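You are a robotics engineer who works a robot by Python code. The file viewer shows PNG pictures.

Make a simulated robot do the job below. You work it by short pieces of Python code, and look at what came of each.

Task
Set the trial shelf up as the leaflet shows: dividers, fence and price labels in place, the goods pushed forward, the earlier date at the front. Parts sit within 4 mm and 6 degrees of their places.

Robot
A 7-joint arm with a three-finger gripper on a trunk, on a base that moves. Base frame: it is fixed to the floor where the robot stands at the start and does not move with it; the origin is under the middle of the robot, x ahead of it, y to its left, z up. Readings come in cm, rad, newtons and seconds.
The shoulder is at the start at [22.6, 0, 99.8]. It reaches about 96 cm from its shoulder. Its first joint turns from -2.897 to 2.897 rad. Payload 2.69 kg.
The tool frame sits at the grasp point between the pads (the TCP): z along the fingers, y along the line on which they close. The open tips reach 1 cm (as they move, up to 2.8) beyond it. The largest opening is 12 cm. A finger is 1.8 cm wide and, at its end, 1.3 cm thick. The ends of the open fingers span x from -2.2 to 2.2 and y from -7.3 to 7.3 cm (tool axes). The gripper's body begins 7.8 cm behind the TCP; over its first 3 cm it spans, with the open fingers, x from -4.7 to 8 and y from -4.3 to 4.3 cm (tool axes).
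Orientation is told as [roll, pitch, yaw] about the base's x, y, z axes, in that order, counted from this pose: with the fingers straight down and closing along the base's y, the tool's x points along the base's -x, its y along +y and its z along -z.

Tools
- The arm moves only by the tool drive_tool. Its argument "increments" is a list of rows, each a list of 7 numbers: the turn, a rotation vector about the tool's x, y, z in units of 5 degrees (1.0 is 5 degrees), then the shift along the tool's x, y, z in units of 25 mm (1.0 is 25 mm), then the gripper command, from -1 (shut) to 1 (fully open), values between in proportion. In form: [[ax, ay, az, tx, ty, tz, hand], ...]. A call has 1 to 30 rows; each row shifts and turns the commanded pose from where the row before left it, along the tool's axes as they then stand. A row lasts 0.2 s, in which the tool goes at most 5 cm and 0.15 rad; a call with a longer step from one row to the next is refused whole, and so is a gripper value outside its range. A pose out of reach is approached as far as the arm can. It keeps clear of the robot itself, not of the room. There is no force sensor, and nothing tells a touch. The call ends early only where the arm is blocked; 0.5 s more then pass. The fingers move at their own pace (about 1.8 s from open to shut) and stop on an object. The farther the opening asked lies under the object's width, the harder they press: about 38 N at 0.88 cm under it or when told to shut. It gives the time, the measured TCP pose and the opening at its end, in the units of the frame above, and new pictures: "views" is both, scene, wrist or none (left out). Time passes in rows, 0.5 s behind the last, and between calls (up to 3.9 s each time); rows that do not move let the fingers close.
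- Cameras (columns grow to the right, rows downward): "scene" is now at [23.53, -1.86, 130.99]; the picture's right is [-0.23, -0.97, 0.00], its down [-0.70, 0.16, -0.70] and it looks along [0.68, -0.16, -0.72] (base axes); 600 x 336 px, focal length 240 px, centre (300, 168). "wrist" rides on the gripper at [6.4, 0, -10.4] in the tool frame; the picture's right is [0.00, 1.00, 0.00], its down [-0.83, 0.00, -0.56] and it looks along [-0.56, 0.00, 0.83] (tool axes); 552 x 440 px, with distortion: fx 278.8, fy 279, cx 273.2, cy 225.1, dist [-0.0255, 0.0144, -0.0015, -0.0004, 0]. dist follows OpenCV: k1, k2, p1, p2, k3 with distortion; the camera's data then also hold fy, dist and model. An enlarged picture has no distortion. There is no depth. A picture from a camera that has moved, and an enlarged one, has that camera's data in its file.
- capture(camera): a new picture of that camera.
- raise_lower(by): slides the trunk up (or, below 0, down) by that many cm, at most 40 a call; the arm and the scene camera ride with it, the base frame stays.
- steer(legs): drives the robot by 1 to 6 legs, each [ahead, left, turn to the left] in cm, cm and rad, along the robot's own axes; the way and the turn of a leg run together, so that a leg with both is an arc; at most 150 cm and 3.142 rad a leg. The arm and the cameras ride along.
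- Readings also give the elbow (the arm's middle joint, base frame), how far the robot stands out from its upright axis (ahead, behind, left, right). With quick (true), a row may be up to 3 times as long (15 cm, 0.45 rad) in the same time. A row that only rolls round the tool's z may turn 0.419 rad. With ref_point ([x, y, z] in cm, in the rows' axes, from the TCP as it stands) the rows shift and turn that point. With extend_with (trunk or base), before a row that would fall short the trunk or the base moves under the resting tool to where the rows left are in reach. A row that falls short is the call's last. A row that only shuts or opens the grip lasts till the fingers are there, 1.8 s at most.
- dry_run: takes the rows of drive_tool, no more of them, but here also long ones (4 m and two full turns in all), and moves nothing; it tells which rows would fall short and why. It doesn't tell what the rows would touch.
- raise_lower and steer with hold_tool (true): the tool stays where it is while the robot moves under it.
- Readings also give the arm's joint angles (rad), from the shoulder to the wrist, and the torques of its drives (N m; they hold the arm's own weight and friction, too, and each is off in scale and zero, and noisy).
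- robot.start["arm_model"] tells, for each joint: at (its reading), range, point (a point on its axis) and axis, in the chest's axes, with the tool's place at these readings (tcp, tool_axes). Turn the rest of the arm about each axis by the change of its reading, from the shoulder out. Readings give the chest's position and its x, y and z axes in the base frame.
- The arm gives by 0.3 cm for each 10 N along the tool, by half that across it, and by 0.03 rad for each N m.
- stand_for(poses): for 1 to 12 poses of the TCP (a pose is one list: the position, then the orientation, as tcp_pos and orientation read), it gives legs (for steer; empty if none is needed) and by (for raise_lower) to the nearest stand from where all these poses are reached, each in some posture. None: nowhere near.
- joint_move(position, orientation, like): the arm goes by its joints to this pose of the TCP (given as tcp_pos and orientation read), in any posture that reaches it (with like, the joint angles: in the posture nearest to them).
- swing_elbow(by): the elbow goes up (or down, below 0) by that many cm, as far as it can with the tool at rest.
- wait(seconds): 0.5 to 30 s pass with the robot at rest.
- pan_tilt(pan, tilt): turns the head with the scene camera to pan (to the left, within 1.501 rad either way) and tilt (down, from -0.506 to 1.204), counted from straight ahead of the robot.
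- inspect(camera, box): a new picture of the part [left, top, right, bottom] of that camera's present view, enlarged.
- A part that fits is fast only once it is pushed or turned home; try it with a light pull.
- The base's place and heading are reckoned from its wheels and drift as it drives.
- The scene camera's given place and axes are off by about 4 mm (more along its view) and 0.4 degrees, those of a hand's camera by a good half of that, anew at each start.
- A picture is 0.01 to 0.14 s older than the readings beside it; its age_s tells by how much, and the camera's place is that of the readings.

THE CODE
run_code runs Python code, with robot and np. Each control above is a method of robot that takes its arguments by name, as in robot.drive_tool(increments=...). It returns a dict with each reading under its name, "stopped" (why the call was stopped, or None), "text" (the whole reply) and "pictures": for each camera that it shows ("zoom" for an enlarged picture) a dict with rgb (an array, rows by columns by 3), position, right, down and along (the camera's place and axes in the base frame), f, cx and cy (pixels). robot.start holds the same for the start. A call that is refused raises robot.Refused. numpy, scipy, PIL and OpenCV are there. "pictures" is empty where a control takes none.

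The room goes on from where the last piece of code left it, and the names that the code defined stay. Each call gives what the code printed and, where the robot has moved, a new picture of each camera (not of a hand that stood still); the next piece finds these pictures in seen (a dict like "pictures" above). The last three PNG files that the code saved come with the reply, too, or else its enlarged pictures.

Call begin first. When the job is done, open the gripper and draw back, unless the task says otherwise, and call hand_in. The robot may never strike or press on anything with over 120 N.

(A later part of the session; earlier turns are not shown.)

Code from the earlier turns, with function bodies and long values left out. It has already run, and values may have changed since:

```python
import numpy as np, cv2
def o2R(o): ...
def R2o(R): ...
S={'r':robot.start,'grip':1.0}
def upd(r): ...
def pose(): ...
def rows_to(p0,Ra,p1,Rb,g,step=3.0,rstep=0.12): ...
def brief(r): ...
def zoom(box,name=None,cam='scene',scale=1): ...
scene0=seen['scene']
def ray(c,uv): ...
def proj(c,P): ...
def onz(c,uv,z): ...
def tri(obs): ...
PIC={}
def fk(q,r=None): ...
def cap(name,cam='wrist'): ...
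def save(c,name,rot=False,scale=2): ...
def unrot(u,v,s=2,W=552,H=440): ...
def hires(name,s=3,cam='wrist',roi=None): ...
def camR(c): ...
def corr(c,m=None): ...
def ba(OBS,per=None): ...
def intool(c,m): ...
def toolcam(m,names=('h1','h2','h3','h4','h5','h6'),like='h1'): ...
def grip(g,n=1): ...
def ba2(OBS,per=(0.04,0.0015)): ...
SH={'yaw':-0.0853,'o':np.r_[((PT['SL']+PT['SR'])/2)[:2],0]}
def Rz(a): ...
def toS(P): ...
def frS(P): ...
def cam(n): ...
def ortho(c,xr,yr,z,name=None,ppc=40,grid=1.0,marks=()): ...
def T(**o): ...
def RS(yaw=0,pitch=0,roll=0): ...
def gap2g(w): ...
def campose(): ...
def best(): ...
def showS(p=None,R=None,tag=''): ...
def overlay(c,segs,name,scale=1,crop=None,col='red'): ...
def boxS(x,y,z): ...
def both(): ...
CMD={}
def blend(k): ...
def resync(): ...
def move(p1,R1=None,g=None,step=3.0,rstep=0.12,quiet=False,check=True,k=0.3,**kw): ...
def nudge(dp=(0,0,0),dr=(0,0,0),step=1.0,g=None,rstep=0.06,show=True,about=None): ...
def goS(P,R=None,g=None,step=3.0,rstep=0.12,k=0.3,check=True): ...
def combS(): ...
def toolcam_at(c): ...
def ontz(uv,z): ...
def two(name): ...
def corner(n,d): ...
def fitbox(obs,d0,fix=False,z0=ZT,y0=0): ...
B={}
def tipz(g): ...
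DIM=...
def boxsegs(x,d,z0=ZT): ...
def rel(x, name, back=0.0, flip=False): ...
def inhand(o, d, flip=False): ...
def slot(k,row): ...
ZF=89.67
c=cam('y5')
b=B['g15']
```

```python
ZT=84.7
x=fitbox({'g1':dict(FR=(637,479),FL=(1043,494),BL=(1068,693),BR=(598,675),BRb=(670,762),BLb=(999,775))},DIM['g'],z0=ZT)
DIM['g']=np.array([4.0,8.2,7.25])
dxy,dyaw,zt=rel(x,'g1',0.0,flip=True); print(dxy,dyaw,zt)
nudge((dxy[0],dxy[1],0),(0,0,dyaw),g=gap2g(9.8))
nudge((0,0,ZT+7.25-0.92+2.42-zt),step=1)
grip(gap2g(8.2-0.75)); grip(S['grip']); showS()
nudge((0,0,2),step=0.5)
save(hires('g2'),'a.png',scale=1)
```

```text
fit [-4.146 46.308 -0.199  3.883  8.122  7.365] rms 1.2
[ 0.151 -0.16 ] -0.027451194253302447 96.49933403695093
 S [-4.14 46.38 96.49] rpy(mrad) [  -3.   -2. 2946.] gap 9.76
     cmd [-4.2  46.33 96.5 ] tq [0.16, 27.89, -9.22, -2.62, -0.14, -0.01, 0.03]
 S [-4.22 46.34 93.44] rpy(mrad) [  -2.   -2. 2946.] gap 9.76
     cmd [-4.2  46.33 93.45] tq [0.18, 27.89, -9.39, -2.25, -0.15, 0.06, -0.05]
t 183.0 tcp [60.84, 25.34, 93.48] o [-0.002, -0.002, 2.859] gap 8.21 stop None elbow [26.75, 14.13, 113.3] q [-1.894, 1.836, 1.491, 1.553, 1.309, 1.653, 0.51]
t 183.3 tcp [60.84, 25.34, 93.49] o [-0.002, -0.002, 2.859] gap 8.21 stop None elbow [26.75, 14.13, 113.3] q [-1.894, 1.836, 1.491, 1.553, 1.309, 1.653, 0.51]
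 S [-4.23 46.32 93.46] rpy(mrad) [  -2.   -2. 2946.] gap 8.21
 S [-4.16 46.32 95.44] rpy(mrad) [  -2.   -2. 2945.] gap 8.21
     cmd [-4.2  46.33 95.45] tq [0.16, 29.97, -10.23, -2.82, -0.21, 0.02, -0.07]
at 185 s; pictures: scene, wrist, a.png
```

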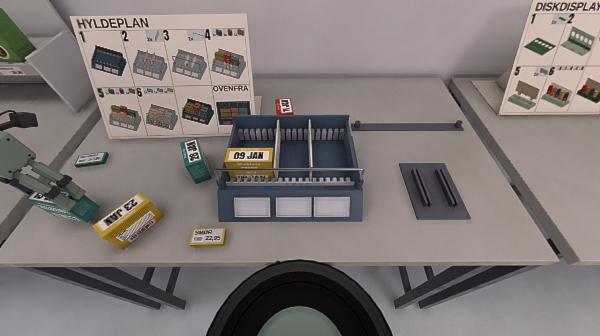

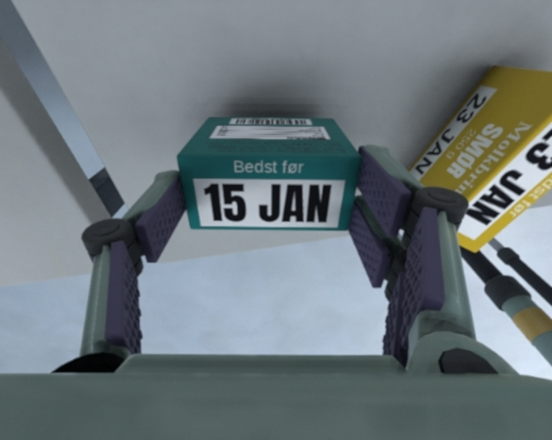

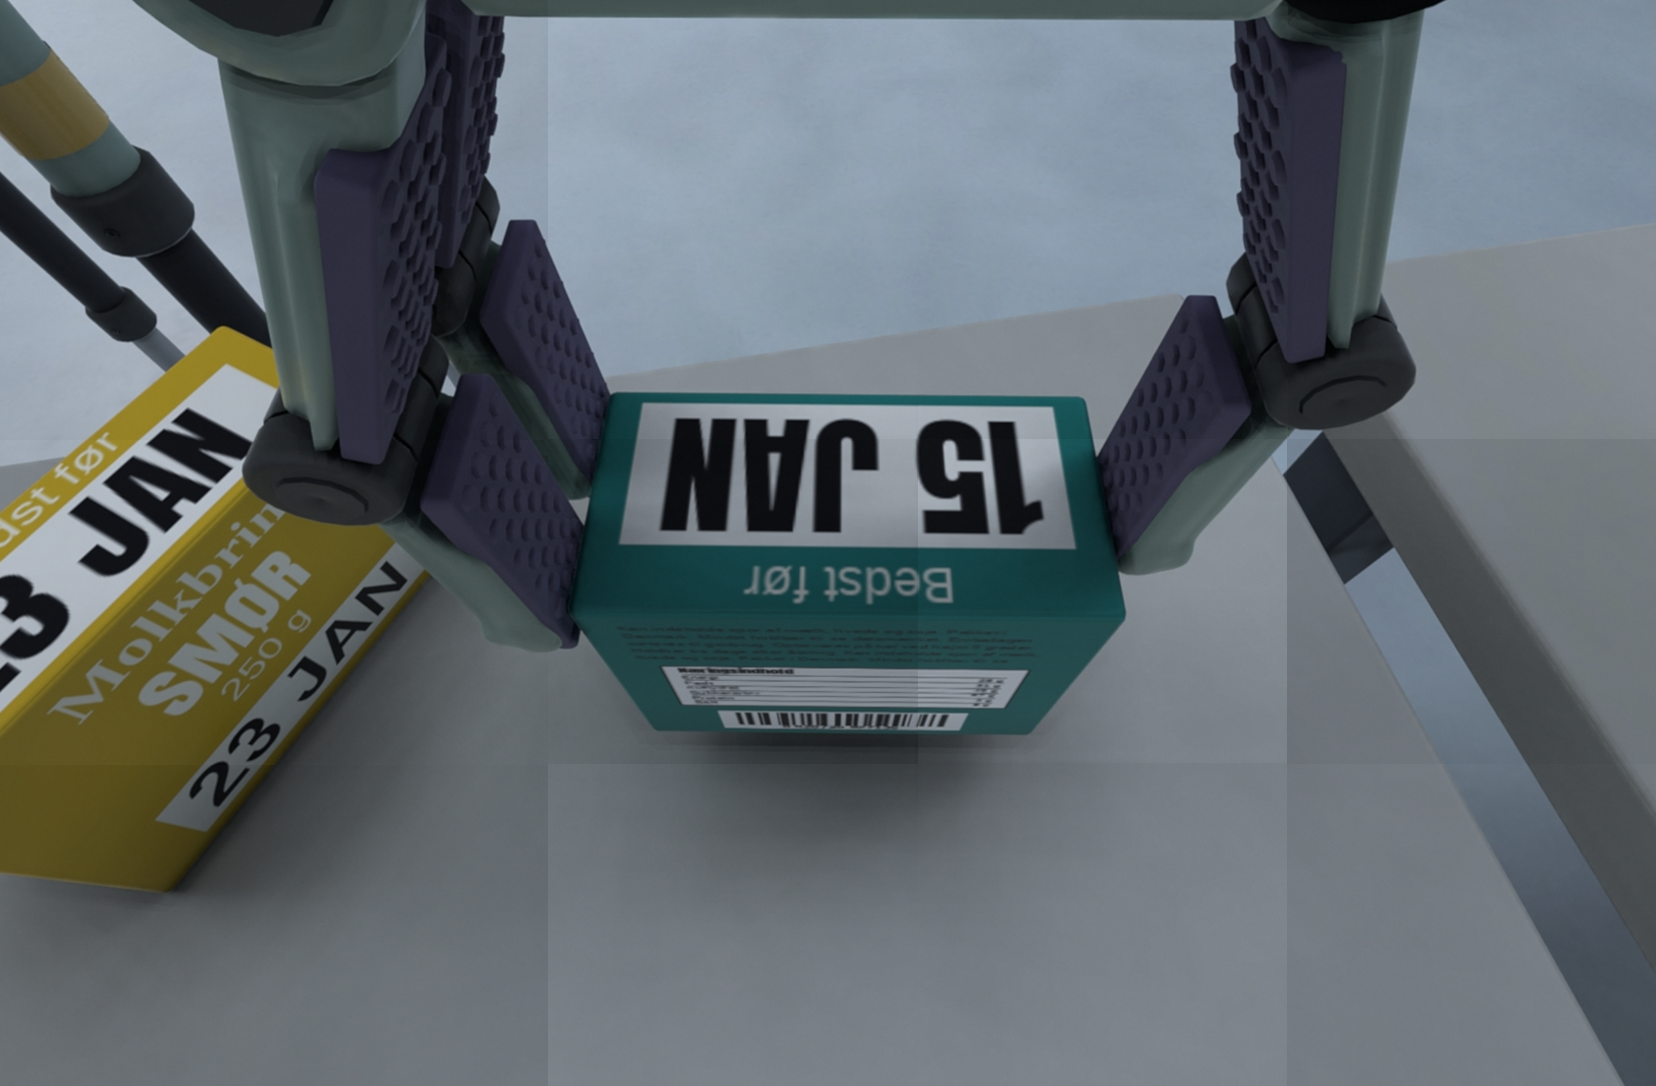

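```python
H=inhand(dict(FR=(611,392),FL=(1085,398),BL=(1127,619),BR=(574,612),BRb=(657,729),BLb=(1030,734)),DIM['g'],flip=True)
goS([-4.2,46.3,107.5],RS(yaw=2.945),step=2)
goS([2,20,107.5],RS(yaw=np.pi),step=2.5)
goS([4.1,-9.08,107.5],RS(yaw=np.pi),step=2.5)
goS([4.1,-9.08,105.1],RS(yaw=np.pi),step=1)
WALLS=boxS((0.7,15.4),(2.82,3.18),(89.7,95.75))+boxS((0.7,15.4),(-4.68,-4.32),(89.7,95.75))+boxS((0.65,15.45),(13.5,14),(89.7,94.7))+boxS((0.65,15.45),(-14,-13.5),(89.7,94.7))
hires('g3'); c=cam('g3'); overlay(c,combS()+WALLS,'a.png'); showS(*toolcam_at(c))
z=zoom([280,130,380,200],'b.png',scale=2)
```

```text
in hand bottom [-0.1  -0.03  8.97] top [-0.11 -0.04  1.72] rot mrad [-2.  2.  2.] rms 1.1
 S [ -4.24  46.34 107.52] rpy(mrad) [  -0.   -3. 2946.] gap 8.21
   q [-1.81  1.95  1.28  1.32  1.26  1.92  0.57] elbow [-34.  31. 118.] stop None
 S [  2.08  19.94 107.57] rpy(mrad) [   -1.    -1. -3139.] gap 8.21
   q [-1.68  1.96  1.07  1.91  1.02  1.87 -0.42] elbow [-30.  31. 119.] stop None
 S [  4.08  -9.1  107.56] rpy(mrad) [   -1.    -2. -3139.] gap 8.21
   q [-1.    2.04  1.04  2.02  0.9   1.78 -1.23] elbow [-10.  23. 121.] stop None
 S [  4.04  -8.99 104.97] rpy(mrad) [   -0.    -1. -3139.] gap 8.21
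   q [-1.01  2.01  1.08  2.08  0.94  1.74 -1.24] elbow [-10.  24. 121.] stop None
 S [  4.1   -9.05 105.01] rpy(mrad) [   -2.    -2. -3138.] gap 8.21
at 193 s; pictures: scene, wrist, a.png, b.png
```

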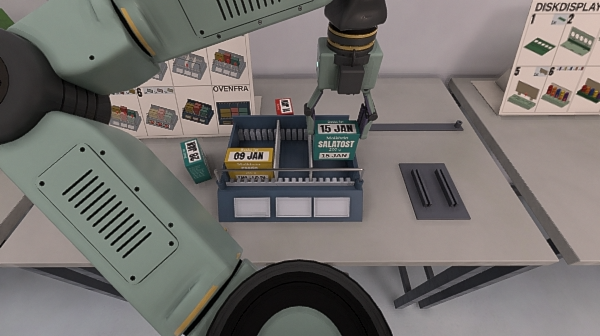

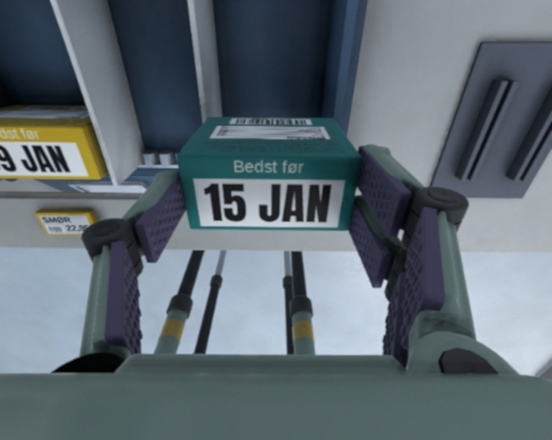

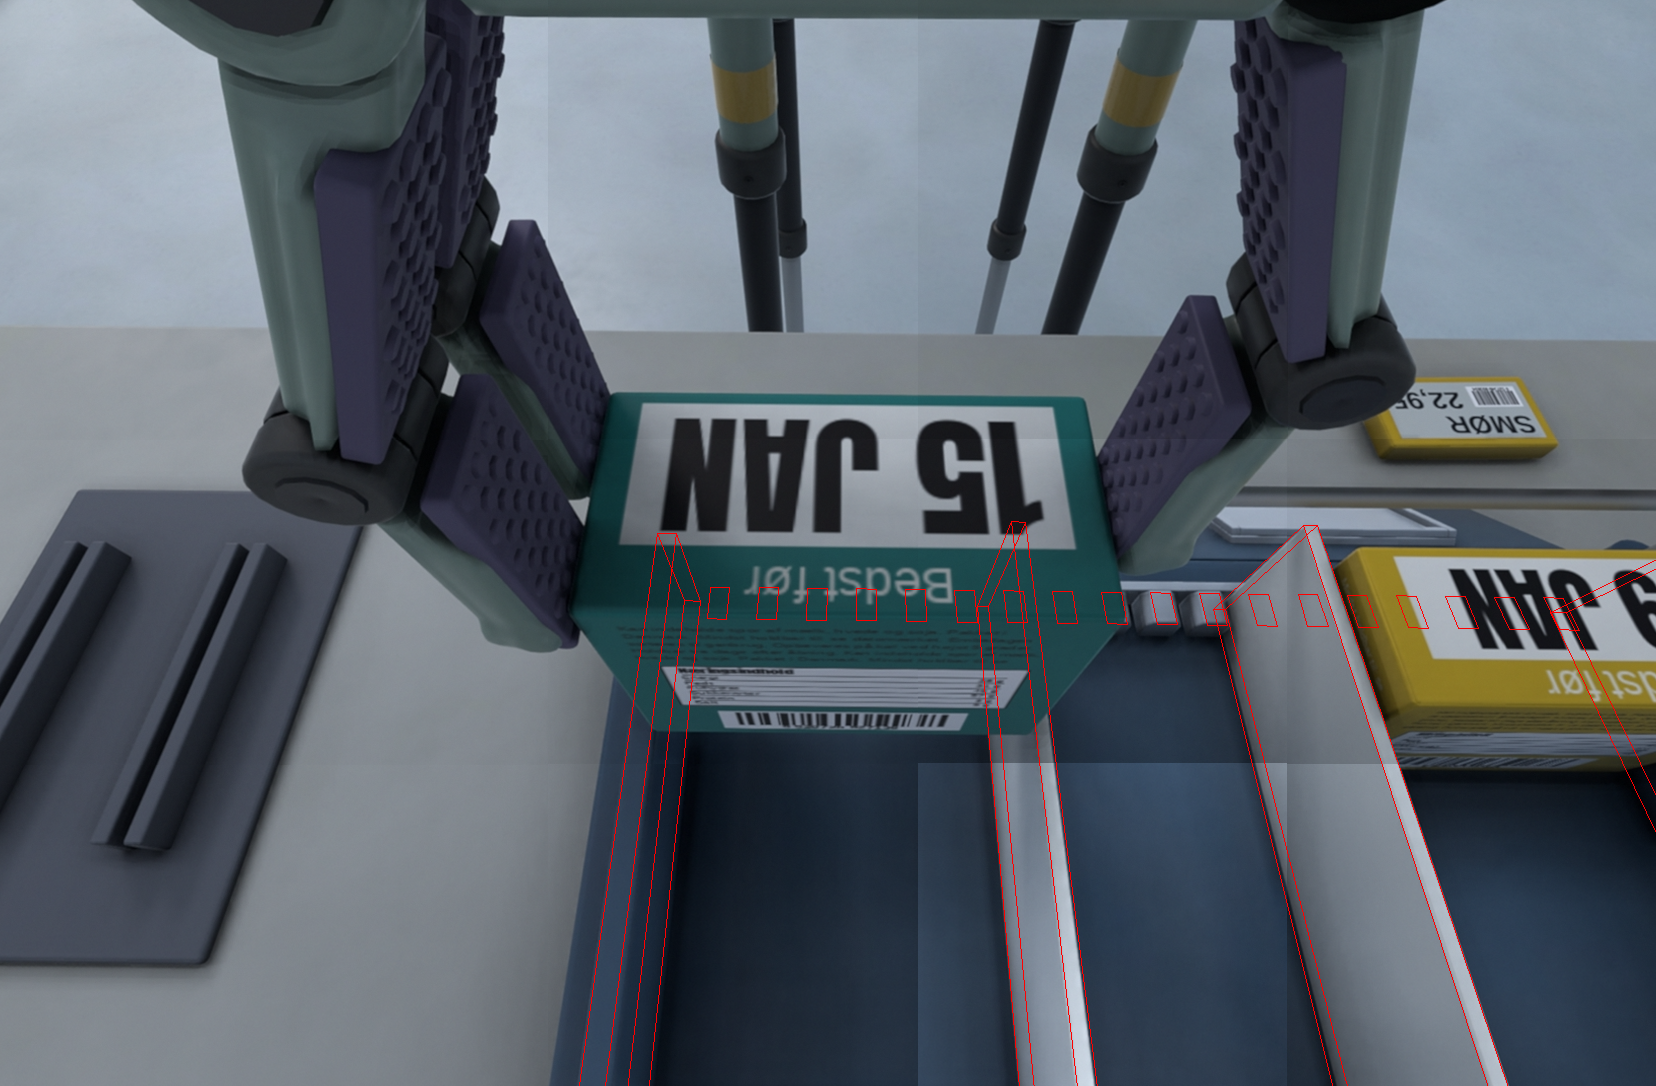

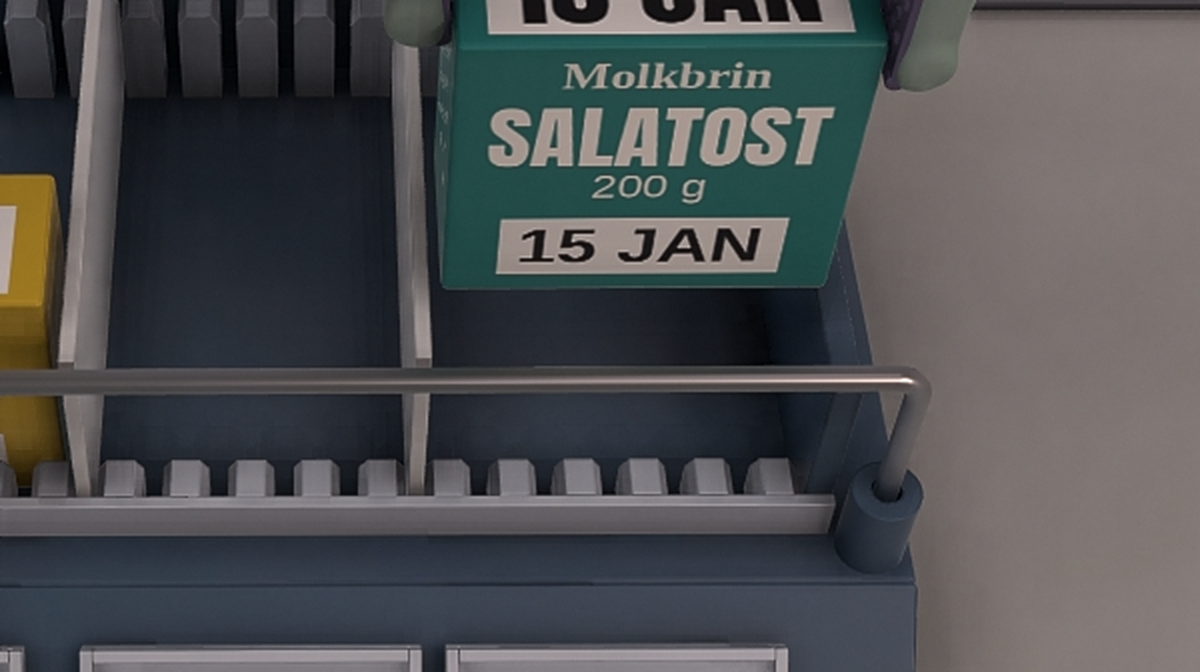

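```python
nudge((0,0,-1.2),step=0.4)
nudge((0,0,-4.9),step=0.6)
nudge((-0.3,0,0),step=0.15)
nudge((0,0,-0.3),step=0.15)
nudge((0,0,-0.2),step=0.15)
z=zoom([280,140,380,200],'b.png',scale=2)
```

```text
S [  4.15  -9.05 103.95] rpy(mrad) [    1.    -2. -3139.] gap 8.21
     cmd [  4.08  -9.05 103.86] tq [0.21, 18.33, -8.09, -5.93, -0.22, 0.01, -0.01]
 S [ 4.08 -9.05 99.03] rpy(mrad) [   -1.    -2. -3140.] gap 8.21
     cmd [ 4.08 -9.05 98.96] tq [-0.04, 18.19, -8.17, -5.38, -0.05, -0.04, -0.02]
 S [ 3.85 -9.06 99.03] rpy(mrad) [    1.    -0. -3139.] gap 8.21
     cmd [ 3.78 -9.05 98.96] tq [0.04, 18.97, -7.91, -4.74, -0.13, -0.08, -0.01]
 S [ 3.92 -9.09 98.76] rpy(mrad) [    0.    -1. -3139.] gap 8.21
     cmd [ 3.78 -9.05 98.66] tq [-0.13, 18.07, -7.93, -4.58, -0.02, -0.14, -0.02]
 S [ 3.86 -9.05 98.52] rpy(mrad) [    1.    -1. -3139.] gap 8.21
     cmd [ 3.78 -9.05 98.46] tq [0.38, 17.95, -8.4, -4.27, -0.12, -0.09, -0.12]
at 198 s; pictures: scene, wrist, b.png
```

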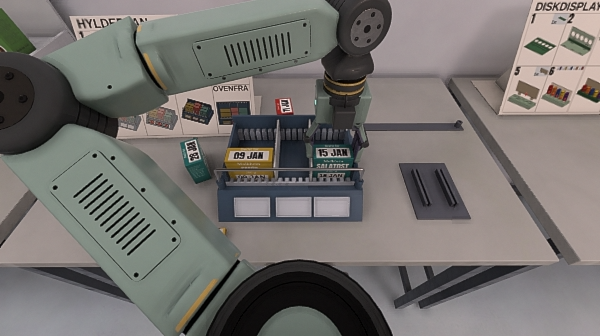

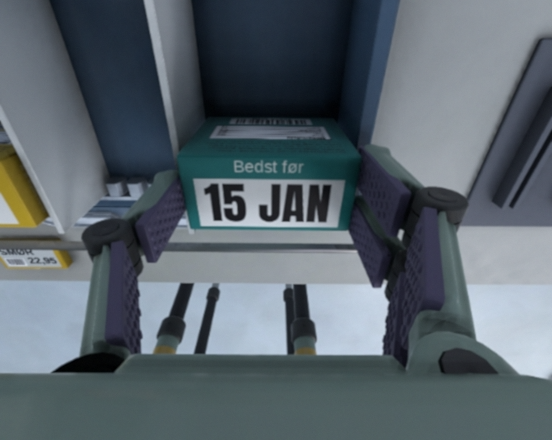

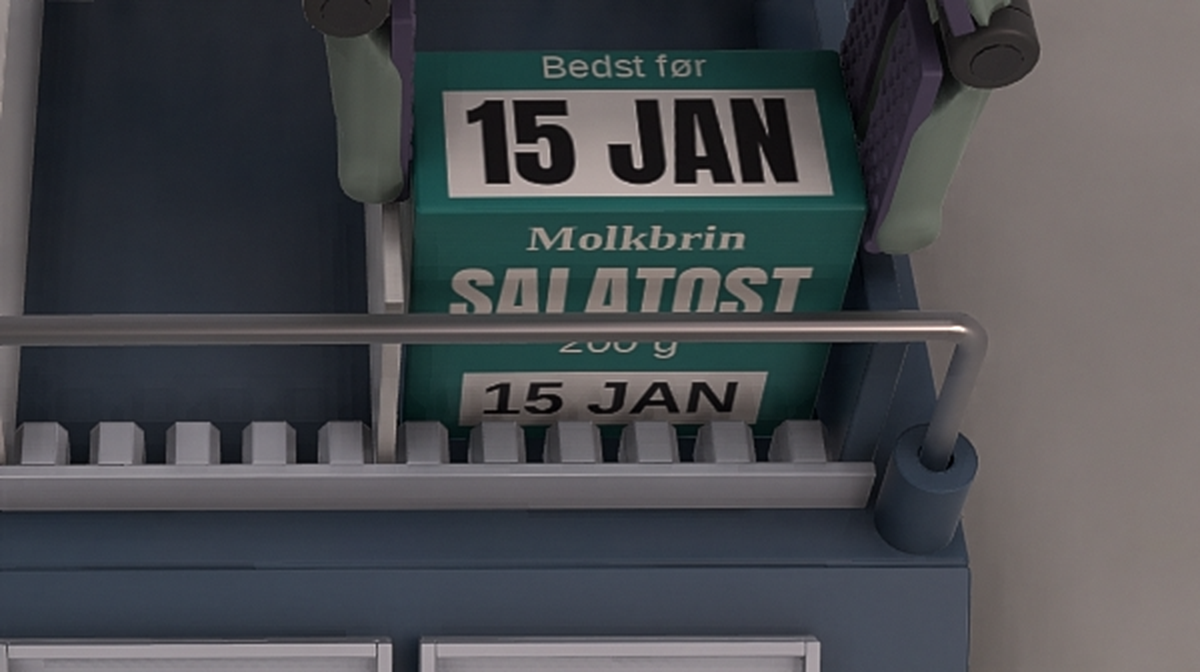

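```python
nudge((-0.16,0,0),step=0.15)
nudge((-0.08,0,0),step=0.15)
nudge((0,0,-0.15),step=0.15)
```

```text
S [ 3.81 -9.08 98.5 ] rpy(mrad) [    0.    -1. -3138.] gap 8.21
     cmd [ 3.62 -9.05 98.46] tq [-0.71, 19.23, -8.17, -4.55, -0.15, -0.02, -0.08]
 S [ 3.63 -8.99 98.51] rpy(mrad) [   -0.    -1. -3139.] gap 8.21
     cmd [ 3.54 -9.05 98.46] tq [-0.03, 18.5, -8.34, -4.56, -0.03, -0.05, -0.05]
 S [ 3.63 -8.99 98.51] rpy(mrad) [   -1.    -2. -3139.] gap 8.21
     cmd [ 3.54 -9.05 98.31] tq [1.23, 18.7, -7.42, -4.48, -0.04, 0.07, -0.07]
at 200 s; pictures: scene, wrist
```

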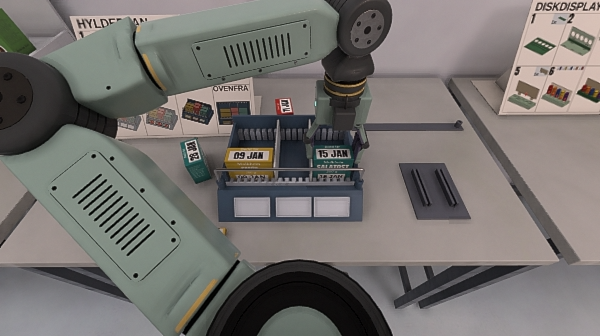

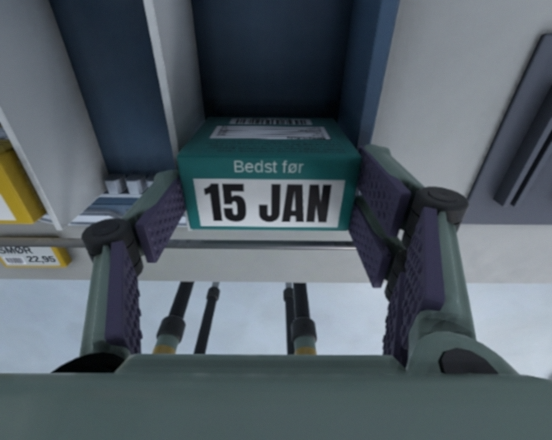

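```python
nudge((0,0,0.15),step=0.15)
grip(gap2g(9.0))
nudge((0,0,3),step=0.7)
goS([8.5,-9.08,105],RS(yaw=np.pi/2),g=1,step=2)
goS([8.0,-5,105],RS(yaw=0),step=2)
hires('g5'); c=cam('g5'); overlay(c,combS()+boxsegs(slot('y',0),DIM['y'],ZF)+boxsegs(slot('g',0),DIM['g'],ZF),'a.png'); showS(*toolcam_at(c))
```

```text
S [ 3.58 -8.98 98.53] rpy(mrad) [   -0.    -1. -3139.] gap 8.21
     cmd [ 3.54 -9.05 98.46] tq [0.56, 17.5, -8.05, -5.33, -0.22, 0.07, 0.08]
t 201.0 tcp [63.95, -30.4, 98.51] o [0.001, -0.001, 3.057] gap 8.97 stop None elbow [53.75, 3.89, 117.69] q [-1.023, 1.943, 1.18, 2.204, 1.042, 1.642, -1.283]
 S [  3.61  -9.11 101.48] rpy(mrad) [    0.    -1. -3139.] gap 8.97
     cmd [  3.54  -9.05 101.46] tq [0.23, 17.88, -6.93, -4.78, -0.14, 0.05, 0.05]
 S [  8.43  -9.03 105.15] rpy(mrad) [  -6.   -1. 1571.] gap 11.95
   q [-0.88  1.88  1.08  1.95  1.08  1.88  0.33] elbow [ -5.  22. 116.] stop None
 S [  8.1   -5.   105.01] rpy(mrad) [-2. -2.  3.] gap 11.95
   q [-1.01  1.9   1.08  1.98  1.05  1.86  2.  ] elbow [ -9.  25. 117.] stop None
 S [  8.11  -4.92 105.04] rpy(mrad) [-3. -2.  3.] gap 11.95
at 209 s; pictures: scene, wrist, a.png
```

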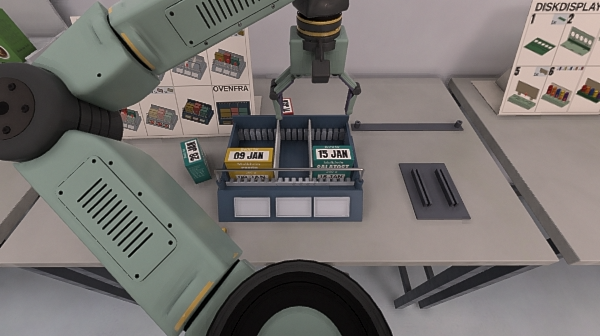

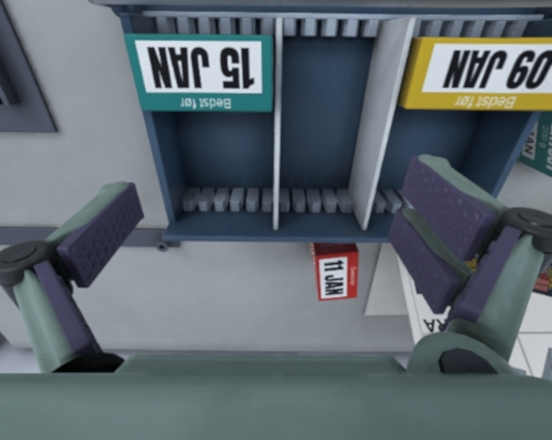

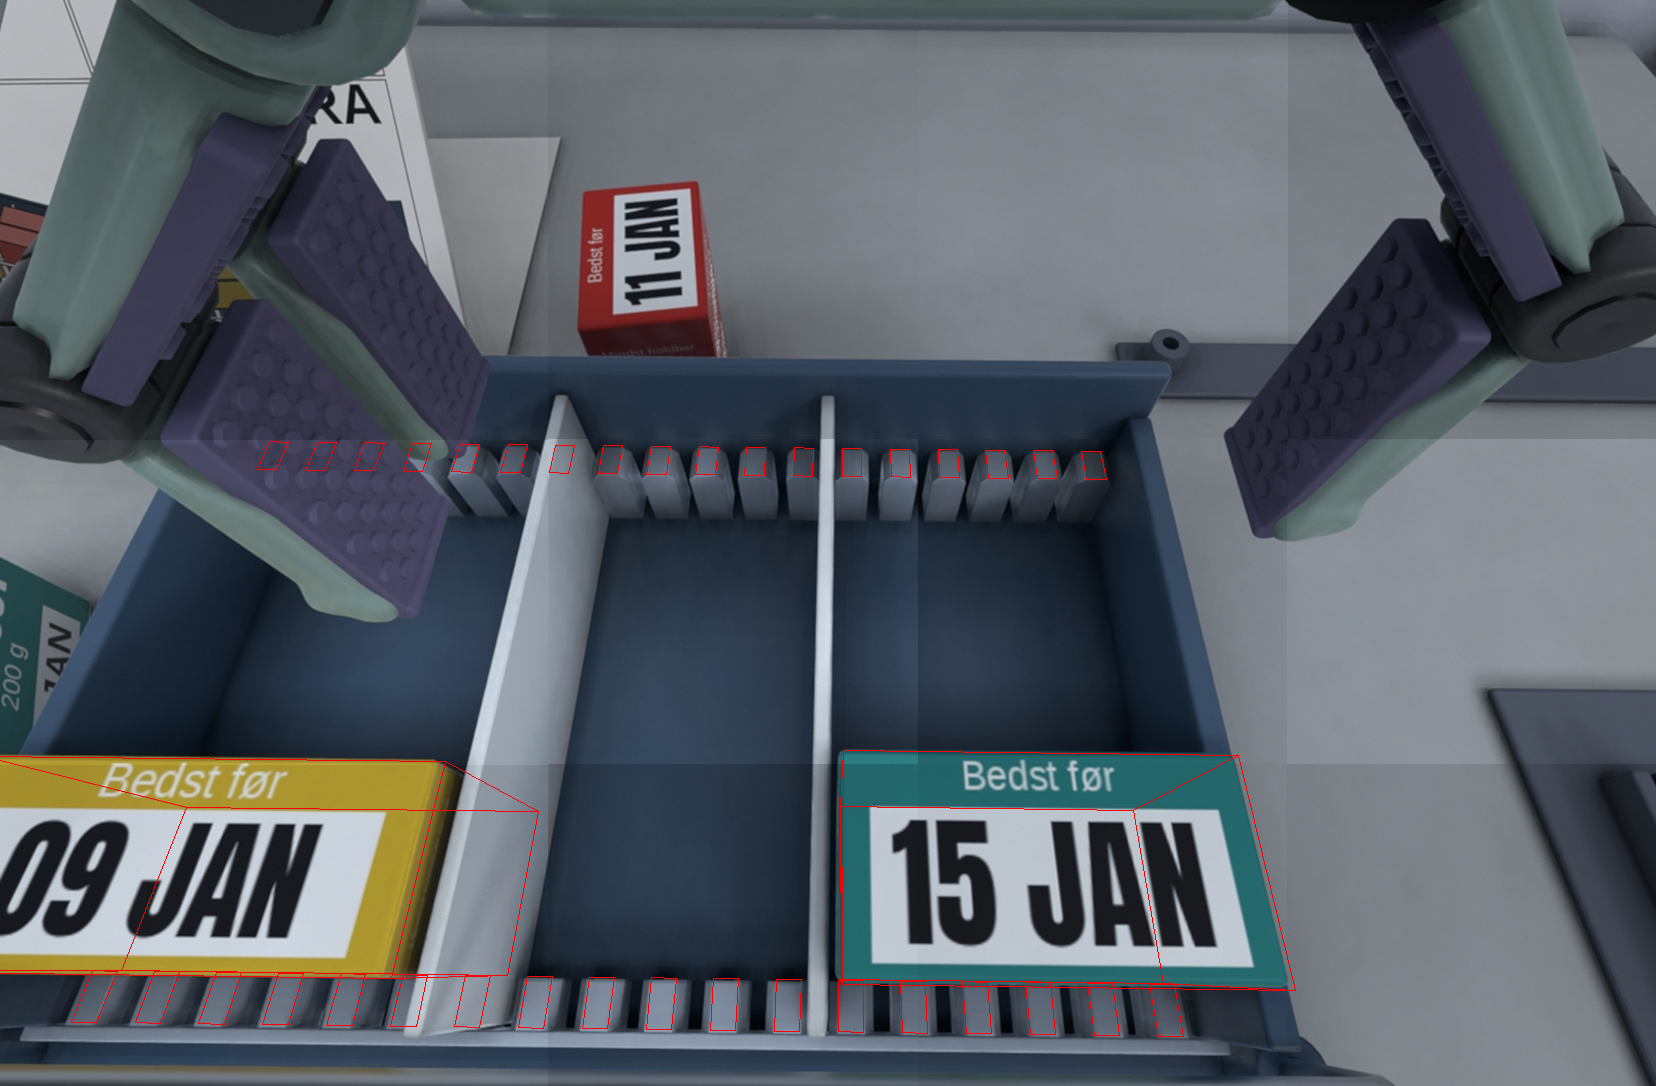

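```python
for k in ('w6','w6_z','w4','w3','w5'):
    PIC[k].setdefault('cam','raw')
PIC['s0']=scene0
def camS(n): return PIC[n]
a,_=T(y5=(496,190),y3=(529,124),d2e=(158,199),d2c=(74,81),l2=(1484,402));print(a,_)
b_,_=T(y5=(750,187),y3=(762,121),h4=(526,144),h3=(453,85));print(b_,_)
c_,_=T(h3=(497,245),l2=(1530,649));print(c_,_)
print('cross 3/4',T(l2=(1192,92),d2e=(97,73)))
print('foot corner',T(g5=(561,138),d1e=(699,121),y5=(795,124),y3=(803,85)))
for n,uv in [('BLcorner l2',('l2',(706,178))),('y1',('y1',(1118,188))),('y2',('y2',(1127,153)))]:
    print(n,toS(onz(cam(uv[0]),uv[1],85.2)))
print('wall',toS(onz(cam('g5'),(600,28),ZT)),toS(onz(cam('g5'),(1600,37),ZT)))
z=PIC['w6_z'];cz=corr(z)
for n,uv in [('BLb',(745,524)),('BRb',(532,586))]:
    print(n,toS(onz(cz,unrot(*uv),ZT)))
for n,uv in [('BL',(722,173)),('FL',(643,129))]:
    print(n,toS(onz(cz,unrot(*uv),ZT+9.65)))
print('label',toS(onz(cz,unrot(440,400),ZT+1)))
print('gusset',toS(onz(corr(PIC['w6']),unrot(492,452),ZT+0.3)))
print(toS(PIC['s2']['position']), toS(fk(S['r']['joint angles'])[2][1]))
```

```text
[22.92 18.78 95.48] [[23.2, 2.9], [25.6, -3.5], [-16.5, 0.6], [-25.6, -9.2], [-30.8, -8.0]]
[25.69 11.67 93.4 ] [[0.6, -1.0], [1.8, 0.1], [-1.1, 0.8], [-1.1, 0.7]]
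[22.38 11.45 88.27] [[-0.6, -2.2], [-1.5, 2.3]]
cross 3/4 (array([43.05, 36.81, 86.51]), [[-0.7, 1.1], [-0.4, -1.3]])
foot corner (array([40.44, 10.84, 84.67]), [[0.4, -0.0], [-0.8, -0.4], [-0.1, 0.6], [0.6, -0.1]])
BLcorner l2 [19.561 51.944 85.2  ]
y1 [19.449 52.052 85.2  ]
y2 [19.598 52.344 85.2  ]
wall [51.072 10.441 84.7  ] [ 51.258 -52.689  84.7  ]
BLb [49.655 38.328 84.7  ]
BRb [43.279 38.204 84.7  ]
BL [49.733 38.561 94.35 ]
FL [49.55  42.611 94.35 ]
label [45.033 48.181 85.7  ]
gusset [38.695 18.803 85.   ]
[-28.998  -2.026 133.87 ] [-29.621  -2.043 103.411]
at 209 s; pictures: none, as the robot has not moved
```

```python
goS([10,-25,106],RS(yaw=np.pi/2))
goS([26,-36,96],RS(yaw=np.pi/2+0.0))
r=upd(robot.pan_tilt(pan=-0.45,tilt=0.45))
c=hires('arm1',s=3,cam='scene')
tcp,Rt,J=fk(S['r']['joint angles'])
print(toS(J))
p,R=best()
def tbox(x,y,z,p,R):
    P=lambda i,j,k:p+R@np.array([x[i],y[j],z[k]])
    return [[P(0,0,k),P(1,0,k),P(1,1,k),P(0,1,k),P(0,0,k)] for k in (0,1)]+[[P(i,j,0),P(i,j,1)] for i in (0,1) for j in (0,1)]
overlay(c,[J[1:].tolist()+[tcp]]+tbox((-4.7,8),(-4.3,4.3),(-10.8,-7.8),p,R),'a.png')
```

```text
S [  9.91 -24.96 105.99] rpy(mrad) [   4.    2. 1570.] gap 11.95
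   q [-0.45  2.03  1.27  1.7   1.06  1.78  0.19] elbow [  0.   9. 120.] stop None
 S [ 26.06 -35.91  95.98] rpy(mrad) [   5.   -2. 1571.] gap 11.95
   q [0.05 1.85 1.6  0.95 1.32 1.72 0.55] elbow [  5.  -7. 114.] stop None
[[-29.611  -2.042 113.41 ]
 [-29.611  -2.042 103.41 ]
 [-19.256  -2.621 106.436]
 [  4.712  -7.497 113.431]
 [ 13.497 -15.348 115.945]
 [ 26.097 -36.032 119.498]
 [ 26.099 -36.029 112.498]]
at 216 s; pictures: scene, wrist, a.png
```

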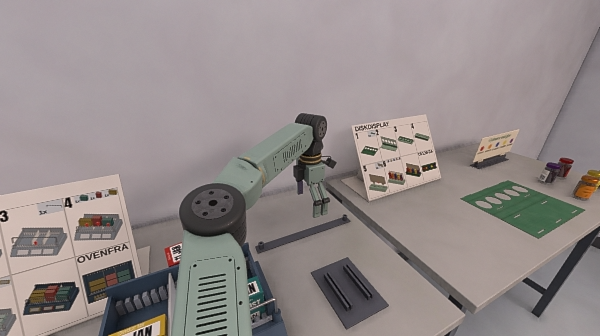

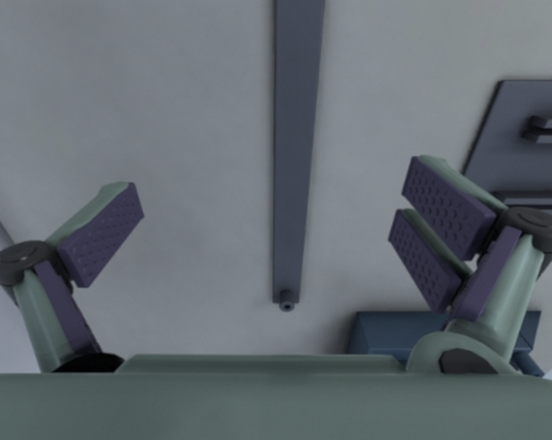

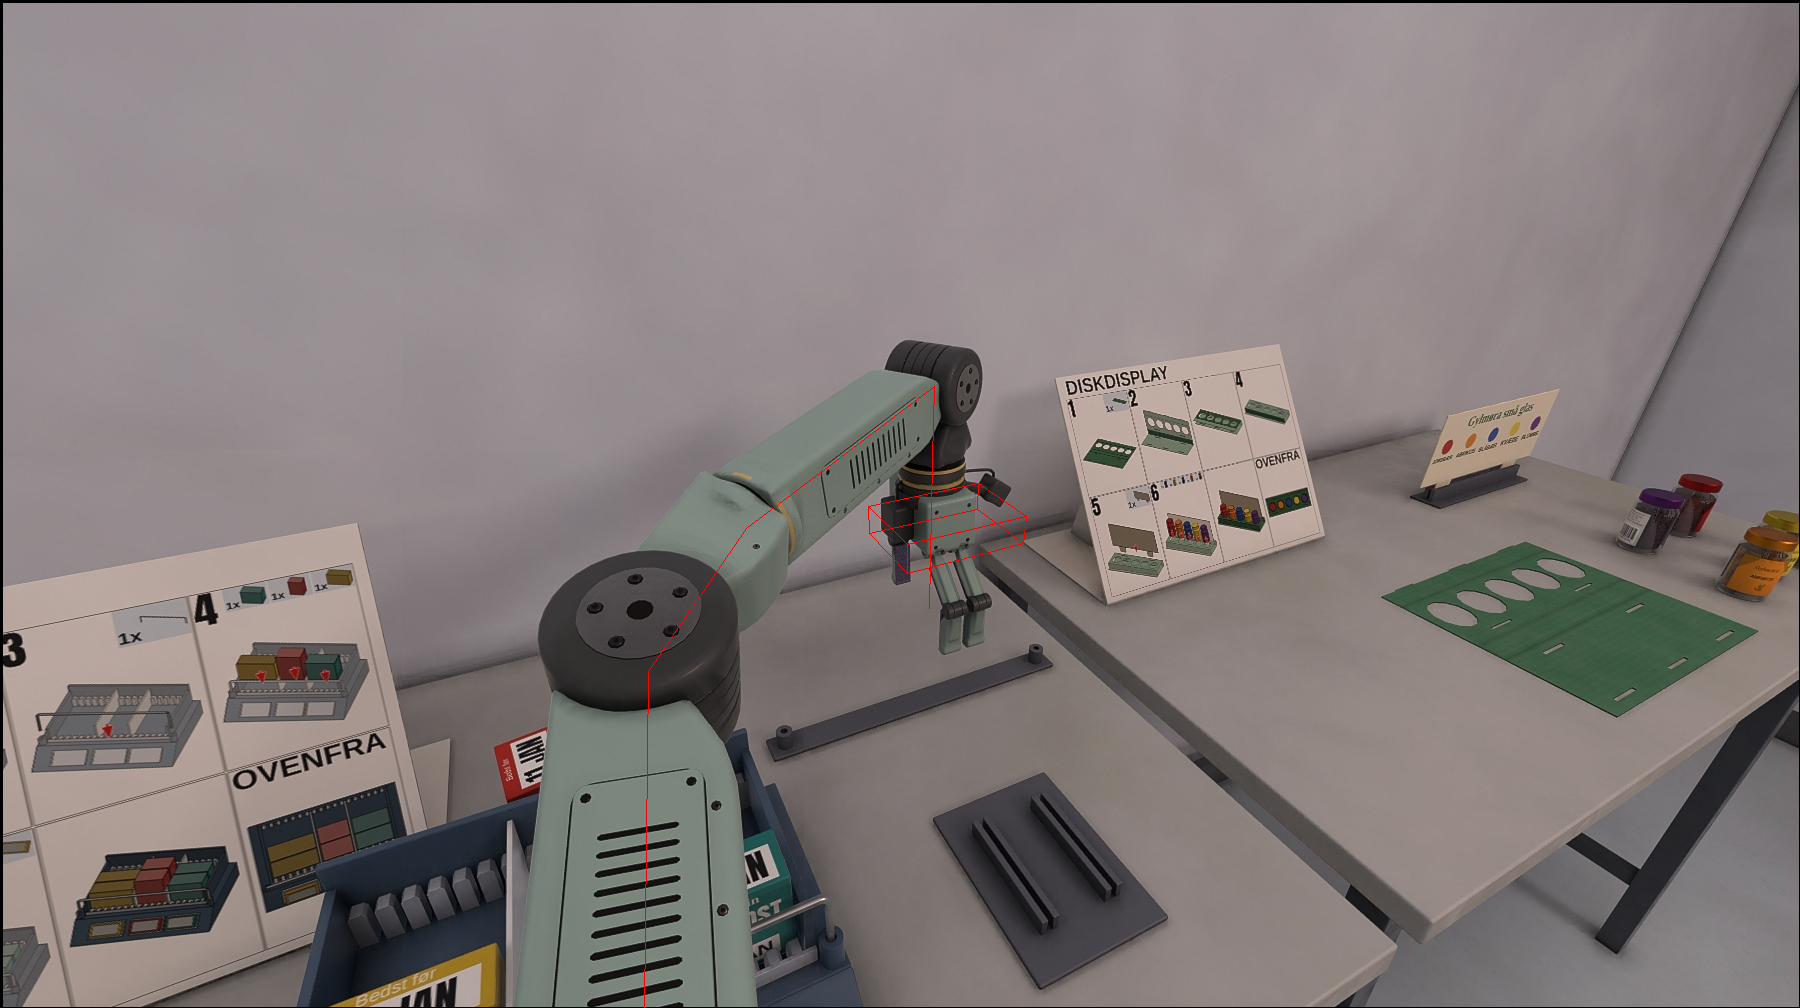

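```python
P,e=tri([(PIC['s2'],(741,43)),(scene0,(321,20.5)),(PIC['arm1'],(358,523))]);print('top right',toS(P),e)
def onplane(c,uv,P0,n):
    o,d=ray(c,uv);P0=frS(P0);n=Rz(SH['yaw'])@np.array(n,float);return toS(o+d*((P0-o)@n)/(d@n))
for c,uv in [(PIC['s2'],(741,43)),(PIC['arm1'],(358,523)),(scene0,(321,20.5)),(scene0,(165.5,23))]:
    print([onplane(c,uv,[19.7,0,85.2],[np.cos(a),0,-np.sin(a)]).round(1) for a in (0.57,0.61)])
print('w6 edge',[onplane(corr(PIC['w6']),unrot(*uv),[0,10.6,0],[0,1,0]).round(1) for uv in ((473,172),(400,380),(330,560))])
print('feet',[toS(onz(cam(n),uv,1.5)).round(1) for n,uv in (('l1',(290,915)),('h2',(392,1062)),('f3',(285,790)),('f3',(195,1062)),('h4',(1300,1080)))])
print('base',toS([8.68,-18.81,0]))
print('table legs',[toS(onz(PIC['s2'],uv,0)).round(1) for uv in ((483,928),(557,928),(1188,925),(1262,925))])
print('table corners',[toS(onz(PIC['s2'],uv,ZT)).round(1) for uv in ((0,788),(1678,783),(5,730),(1323,236))],toS(onz(cam('g1'),(1180,324),ZT)),toS(onz(cam('g1'),(1298,307),ZT)))
goS([10,-25,106],RS(yaw=np.pi/2))
goS([-8,-28,104],RS(yaw=np.pi/2+1.0))
r=upd(robot.pan_tilt(pan=0.9,tilt=0.75))
c=hires('s3',s=3,cam='scene');save(c,'a.png',scale=1)
save(hires('legs',s=2),'b.png',scale=1)
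```

```text
top right [ 35.6    10.242 111.979] [[1.7, -1.1], [0.0, 0.5], [-2.6, -0.1]]
[array([ 36.6,  10.6, 111.6]), array([ 37.8,  10.8, 111.1])]
[array([ 36.6,  10.3, 111.5]), array([ 37.8,  10.6, 111.1])]
[array([ 36.8,  10.2, 111.8]), array([ 38.1,  10. , 111.5])]
[array([ 36.5,  53.2, 111.4]), array([ 37.8,  53.8, 111.1])]
w6 edge [array([ 34.9,  10.6, 109.7]), array([29.6, 10.6, 99.6]), array([23.3, 10.6, 88.7])]
feet [array([-65.6,   9.7,   1.5]), array([-40.3,  13.2,   1.5]), array([-66.3,  11.2,   1.5]), array([-65.9, -14.7,   1.5]), array([-41.2, -19. ,   1.5])]
base [-52.378  -2.227   0.   ]
table legs [array([-9.8, 65.6,  0. ]), array([-9.9, 53.6,  0. ]), array([-10. , -48.8,   0. ]), array([-10.1, -60.8,   0. ])]
table corners [array([-13.7,  57.8,  84.7]), array([-13.9, -54. ,  84.7]), array([-9.7, 60.6, 84.7]), array([ 52.5, -54.9,  84.7])] [-14.318  59.95   84.7  ] [-14.39   64.302  84.7  ]
 S [  9.93 -24.97 106.  ] rpy(mrad) [  -2.    1. 1570.] gap 11.95
   q [-0.46  2.04  1.27  1.71  1.06  1.77  0.19] elbow [  0.   9. 121.] stop None
 S [ -8.06 -28.01 103.97] rpy(mrad) [  -0.    6. 2575.] gap 11.95
   q [-0.36  2.    1.08  2.12  0.95  1.72 -1.36] elbow [  2.   6. 120.] stop None
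at 222 s; pictures: scene, wrist, a.png, b.png
```

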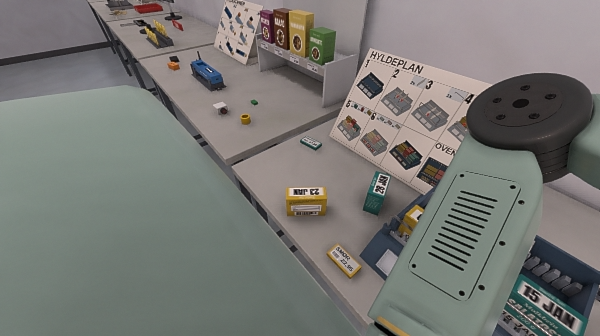

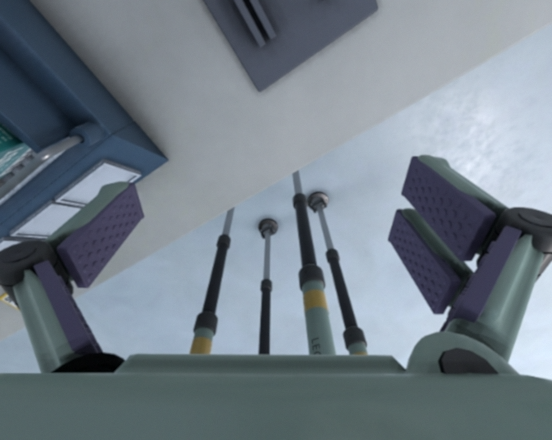

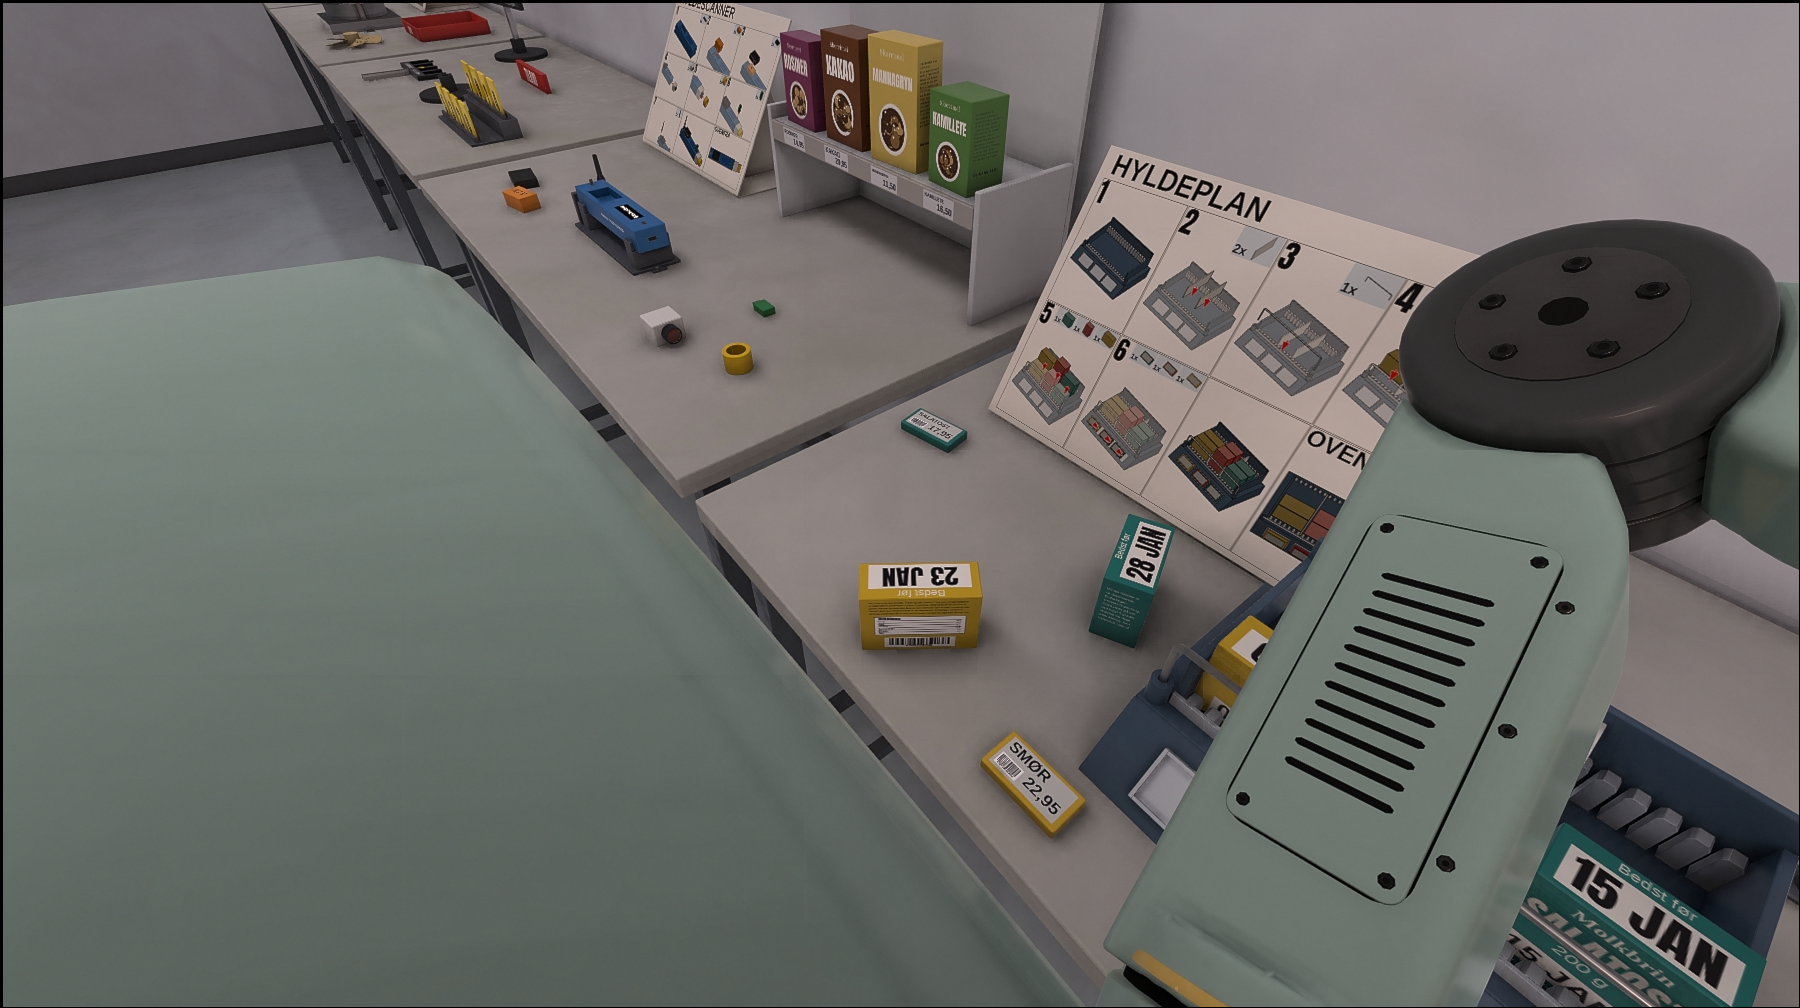

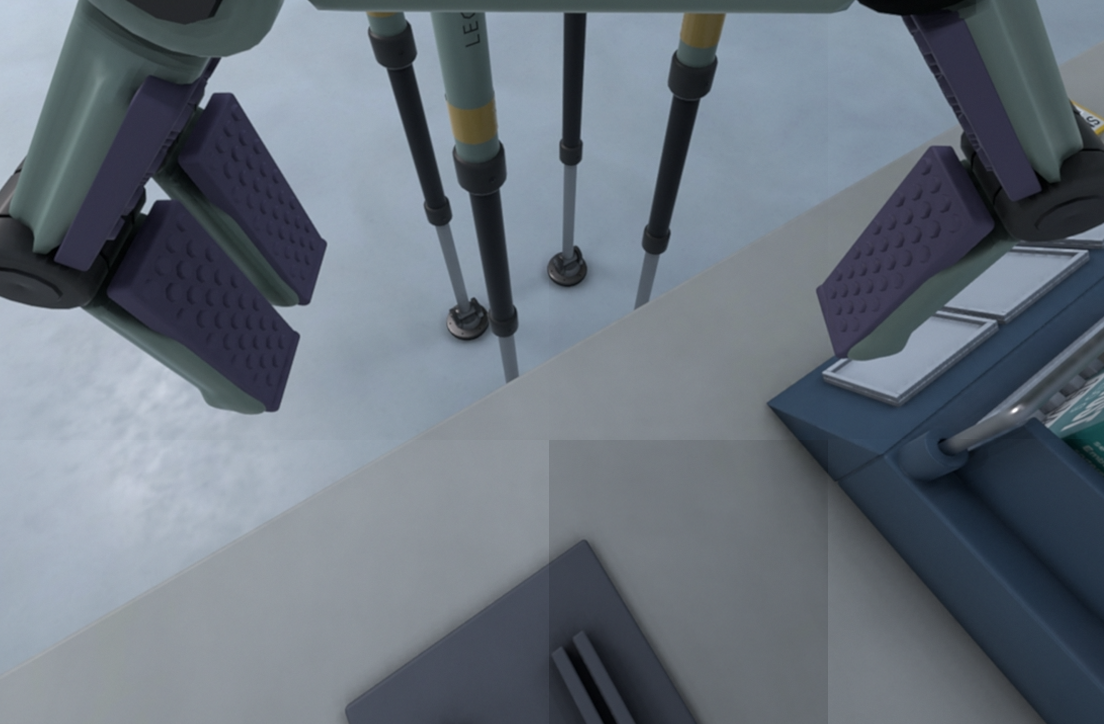

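```python
s3=PIC['s3']
fb=toS(onz(s3,(970,323),ZT));print('panel front bottom',fb)
for uv in ((980,195),(1072,168),(1102,5),(1008,95),(930,88)): print(onplane(s3,uv,fb,[0,1,0]).round(1))
goS([2,-42,108],RS(yaw=np.pi/2+0.9,pitch=-0.5))
save(hires('body',s=2),'a.png',scale=1)
```

```text
panel front bottom [33.752 70.101 84.7  ]
[ 33.9  70.1 102.3]
[ 51.1  70.1 102.1]
[ 52.   70.1 120.4]
[ 37.3  70.1 112.9]
[ 25.2  70.1 115.4]
DRY: would fall short: row 6 (row 6: joint 2, 6 at its end (1 is at the shoulder); short by 1.7 cm and 0.052 rad; no clear posture reaches the last pose from here; it does with the base 10.0 cm ahead and 0.0 to the left; it does with the tool turned by [-0.175, -0.192, 0.0] rad about the base axes; with extend_with the robot looks for a place from which the rows are in reach)
Traceback (most recent call last):
  File "code59", line 5, in <module>
    goS([2,-42,108],RS(yaw=np.pi/2+0.9,pitch=-0.5))
    ~~~^^^^^^^^^^^^^^^^^^^^^^^^^^^^^^^^^^^^^^^^^^^^
  File "code25", line 35, in goS
    r=move(frS(P),R,g=g,step=step,rstep=rstep,quiet=True,k=k,check=check)
  File "code25", line 17, in move
    print('DRY:',t); raise RuntimeError('not in reach')
                     ^^^^^^^^^^^^^^^^^^^^^^^^^^^^^^^^^^
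RuntimeError: not in reach
at 222 s; pictures: scene, wrist
```

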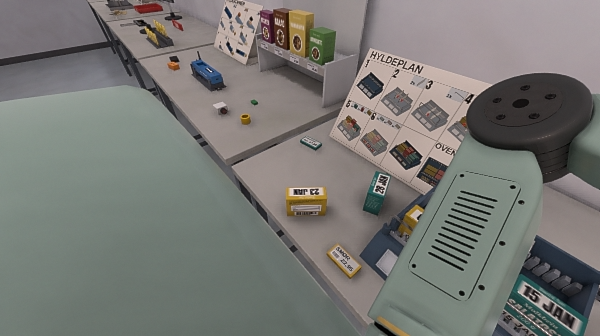

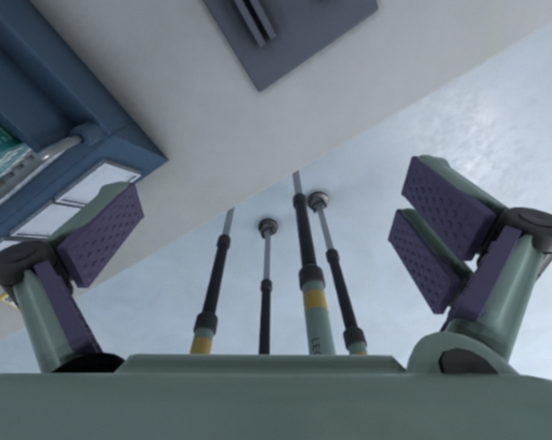

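```python
def canreach(P,R):
    rows=rows_to(CMD['p'],CMD['R'],frS(P),R,S['grip'],4,0.14)
    return robot.dry_run(increments=rows[:30])['text'],len(rows)
for P,R in [([-22,-52,96],RS(yaw=2.0,pitch=-0.5)),([-22,-52,92],RS(yaw=2.0,pitch=-0.55)),([-26,-50,94],RS(yaw=2.0,pitch=-0.4))]:
    print(canreach(P,R))
goS([-24,-52,102],RS(yaw=2.0))
goS([-26,-50,94],RS(yaw=2.0,pitch=-0.4))
save(hires('body',s=2),'a.png',scale=1)
```

```text
('every row is in reach', 8)
('every row is in reach', 8)
('every row is in reach', 8)
 S [-23.84 -51.97 101.92] rpy(mrad) [  -4.   -6. 1999.] gap 11.95
   q [ 0.56  2.    1.4   1.61  1.13  1.72 -1.1 ] elbow [ -4. -23. 119.] stop None
 S [-25.98 -49.97  93.99] rpy(mrad) [   0. -397. 1997.] gap 11.95
   q [ 0.68  1.83  1.54  1.48  0.97  1.82 -1.08] elbow [ -5. -27. 113.] stop None
at 225 s; pictures: scene, wrist, a.png
```

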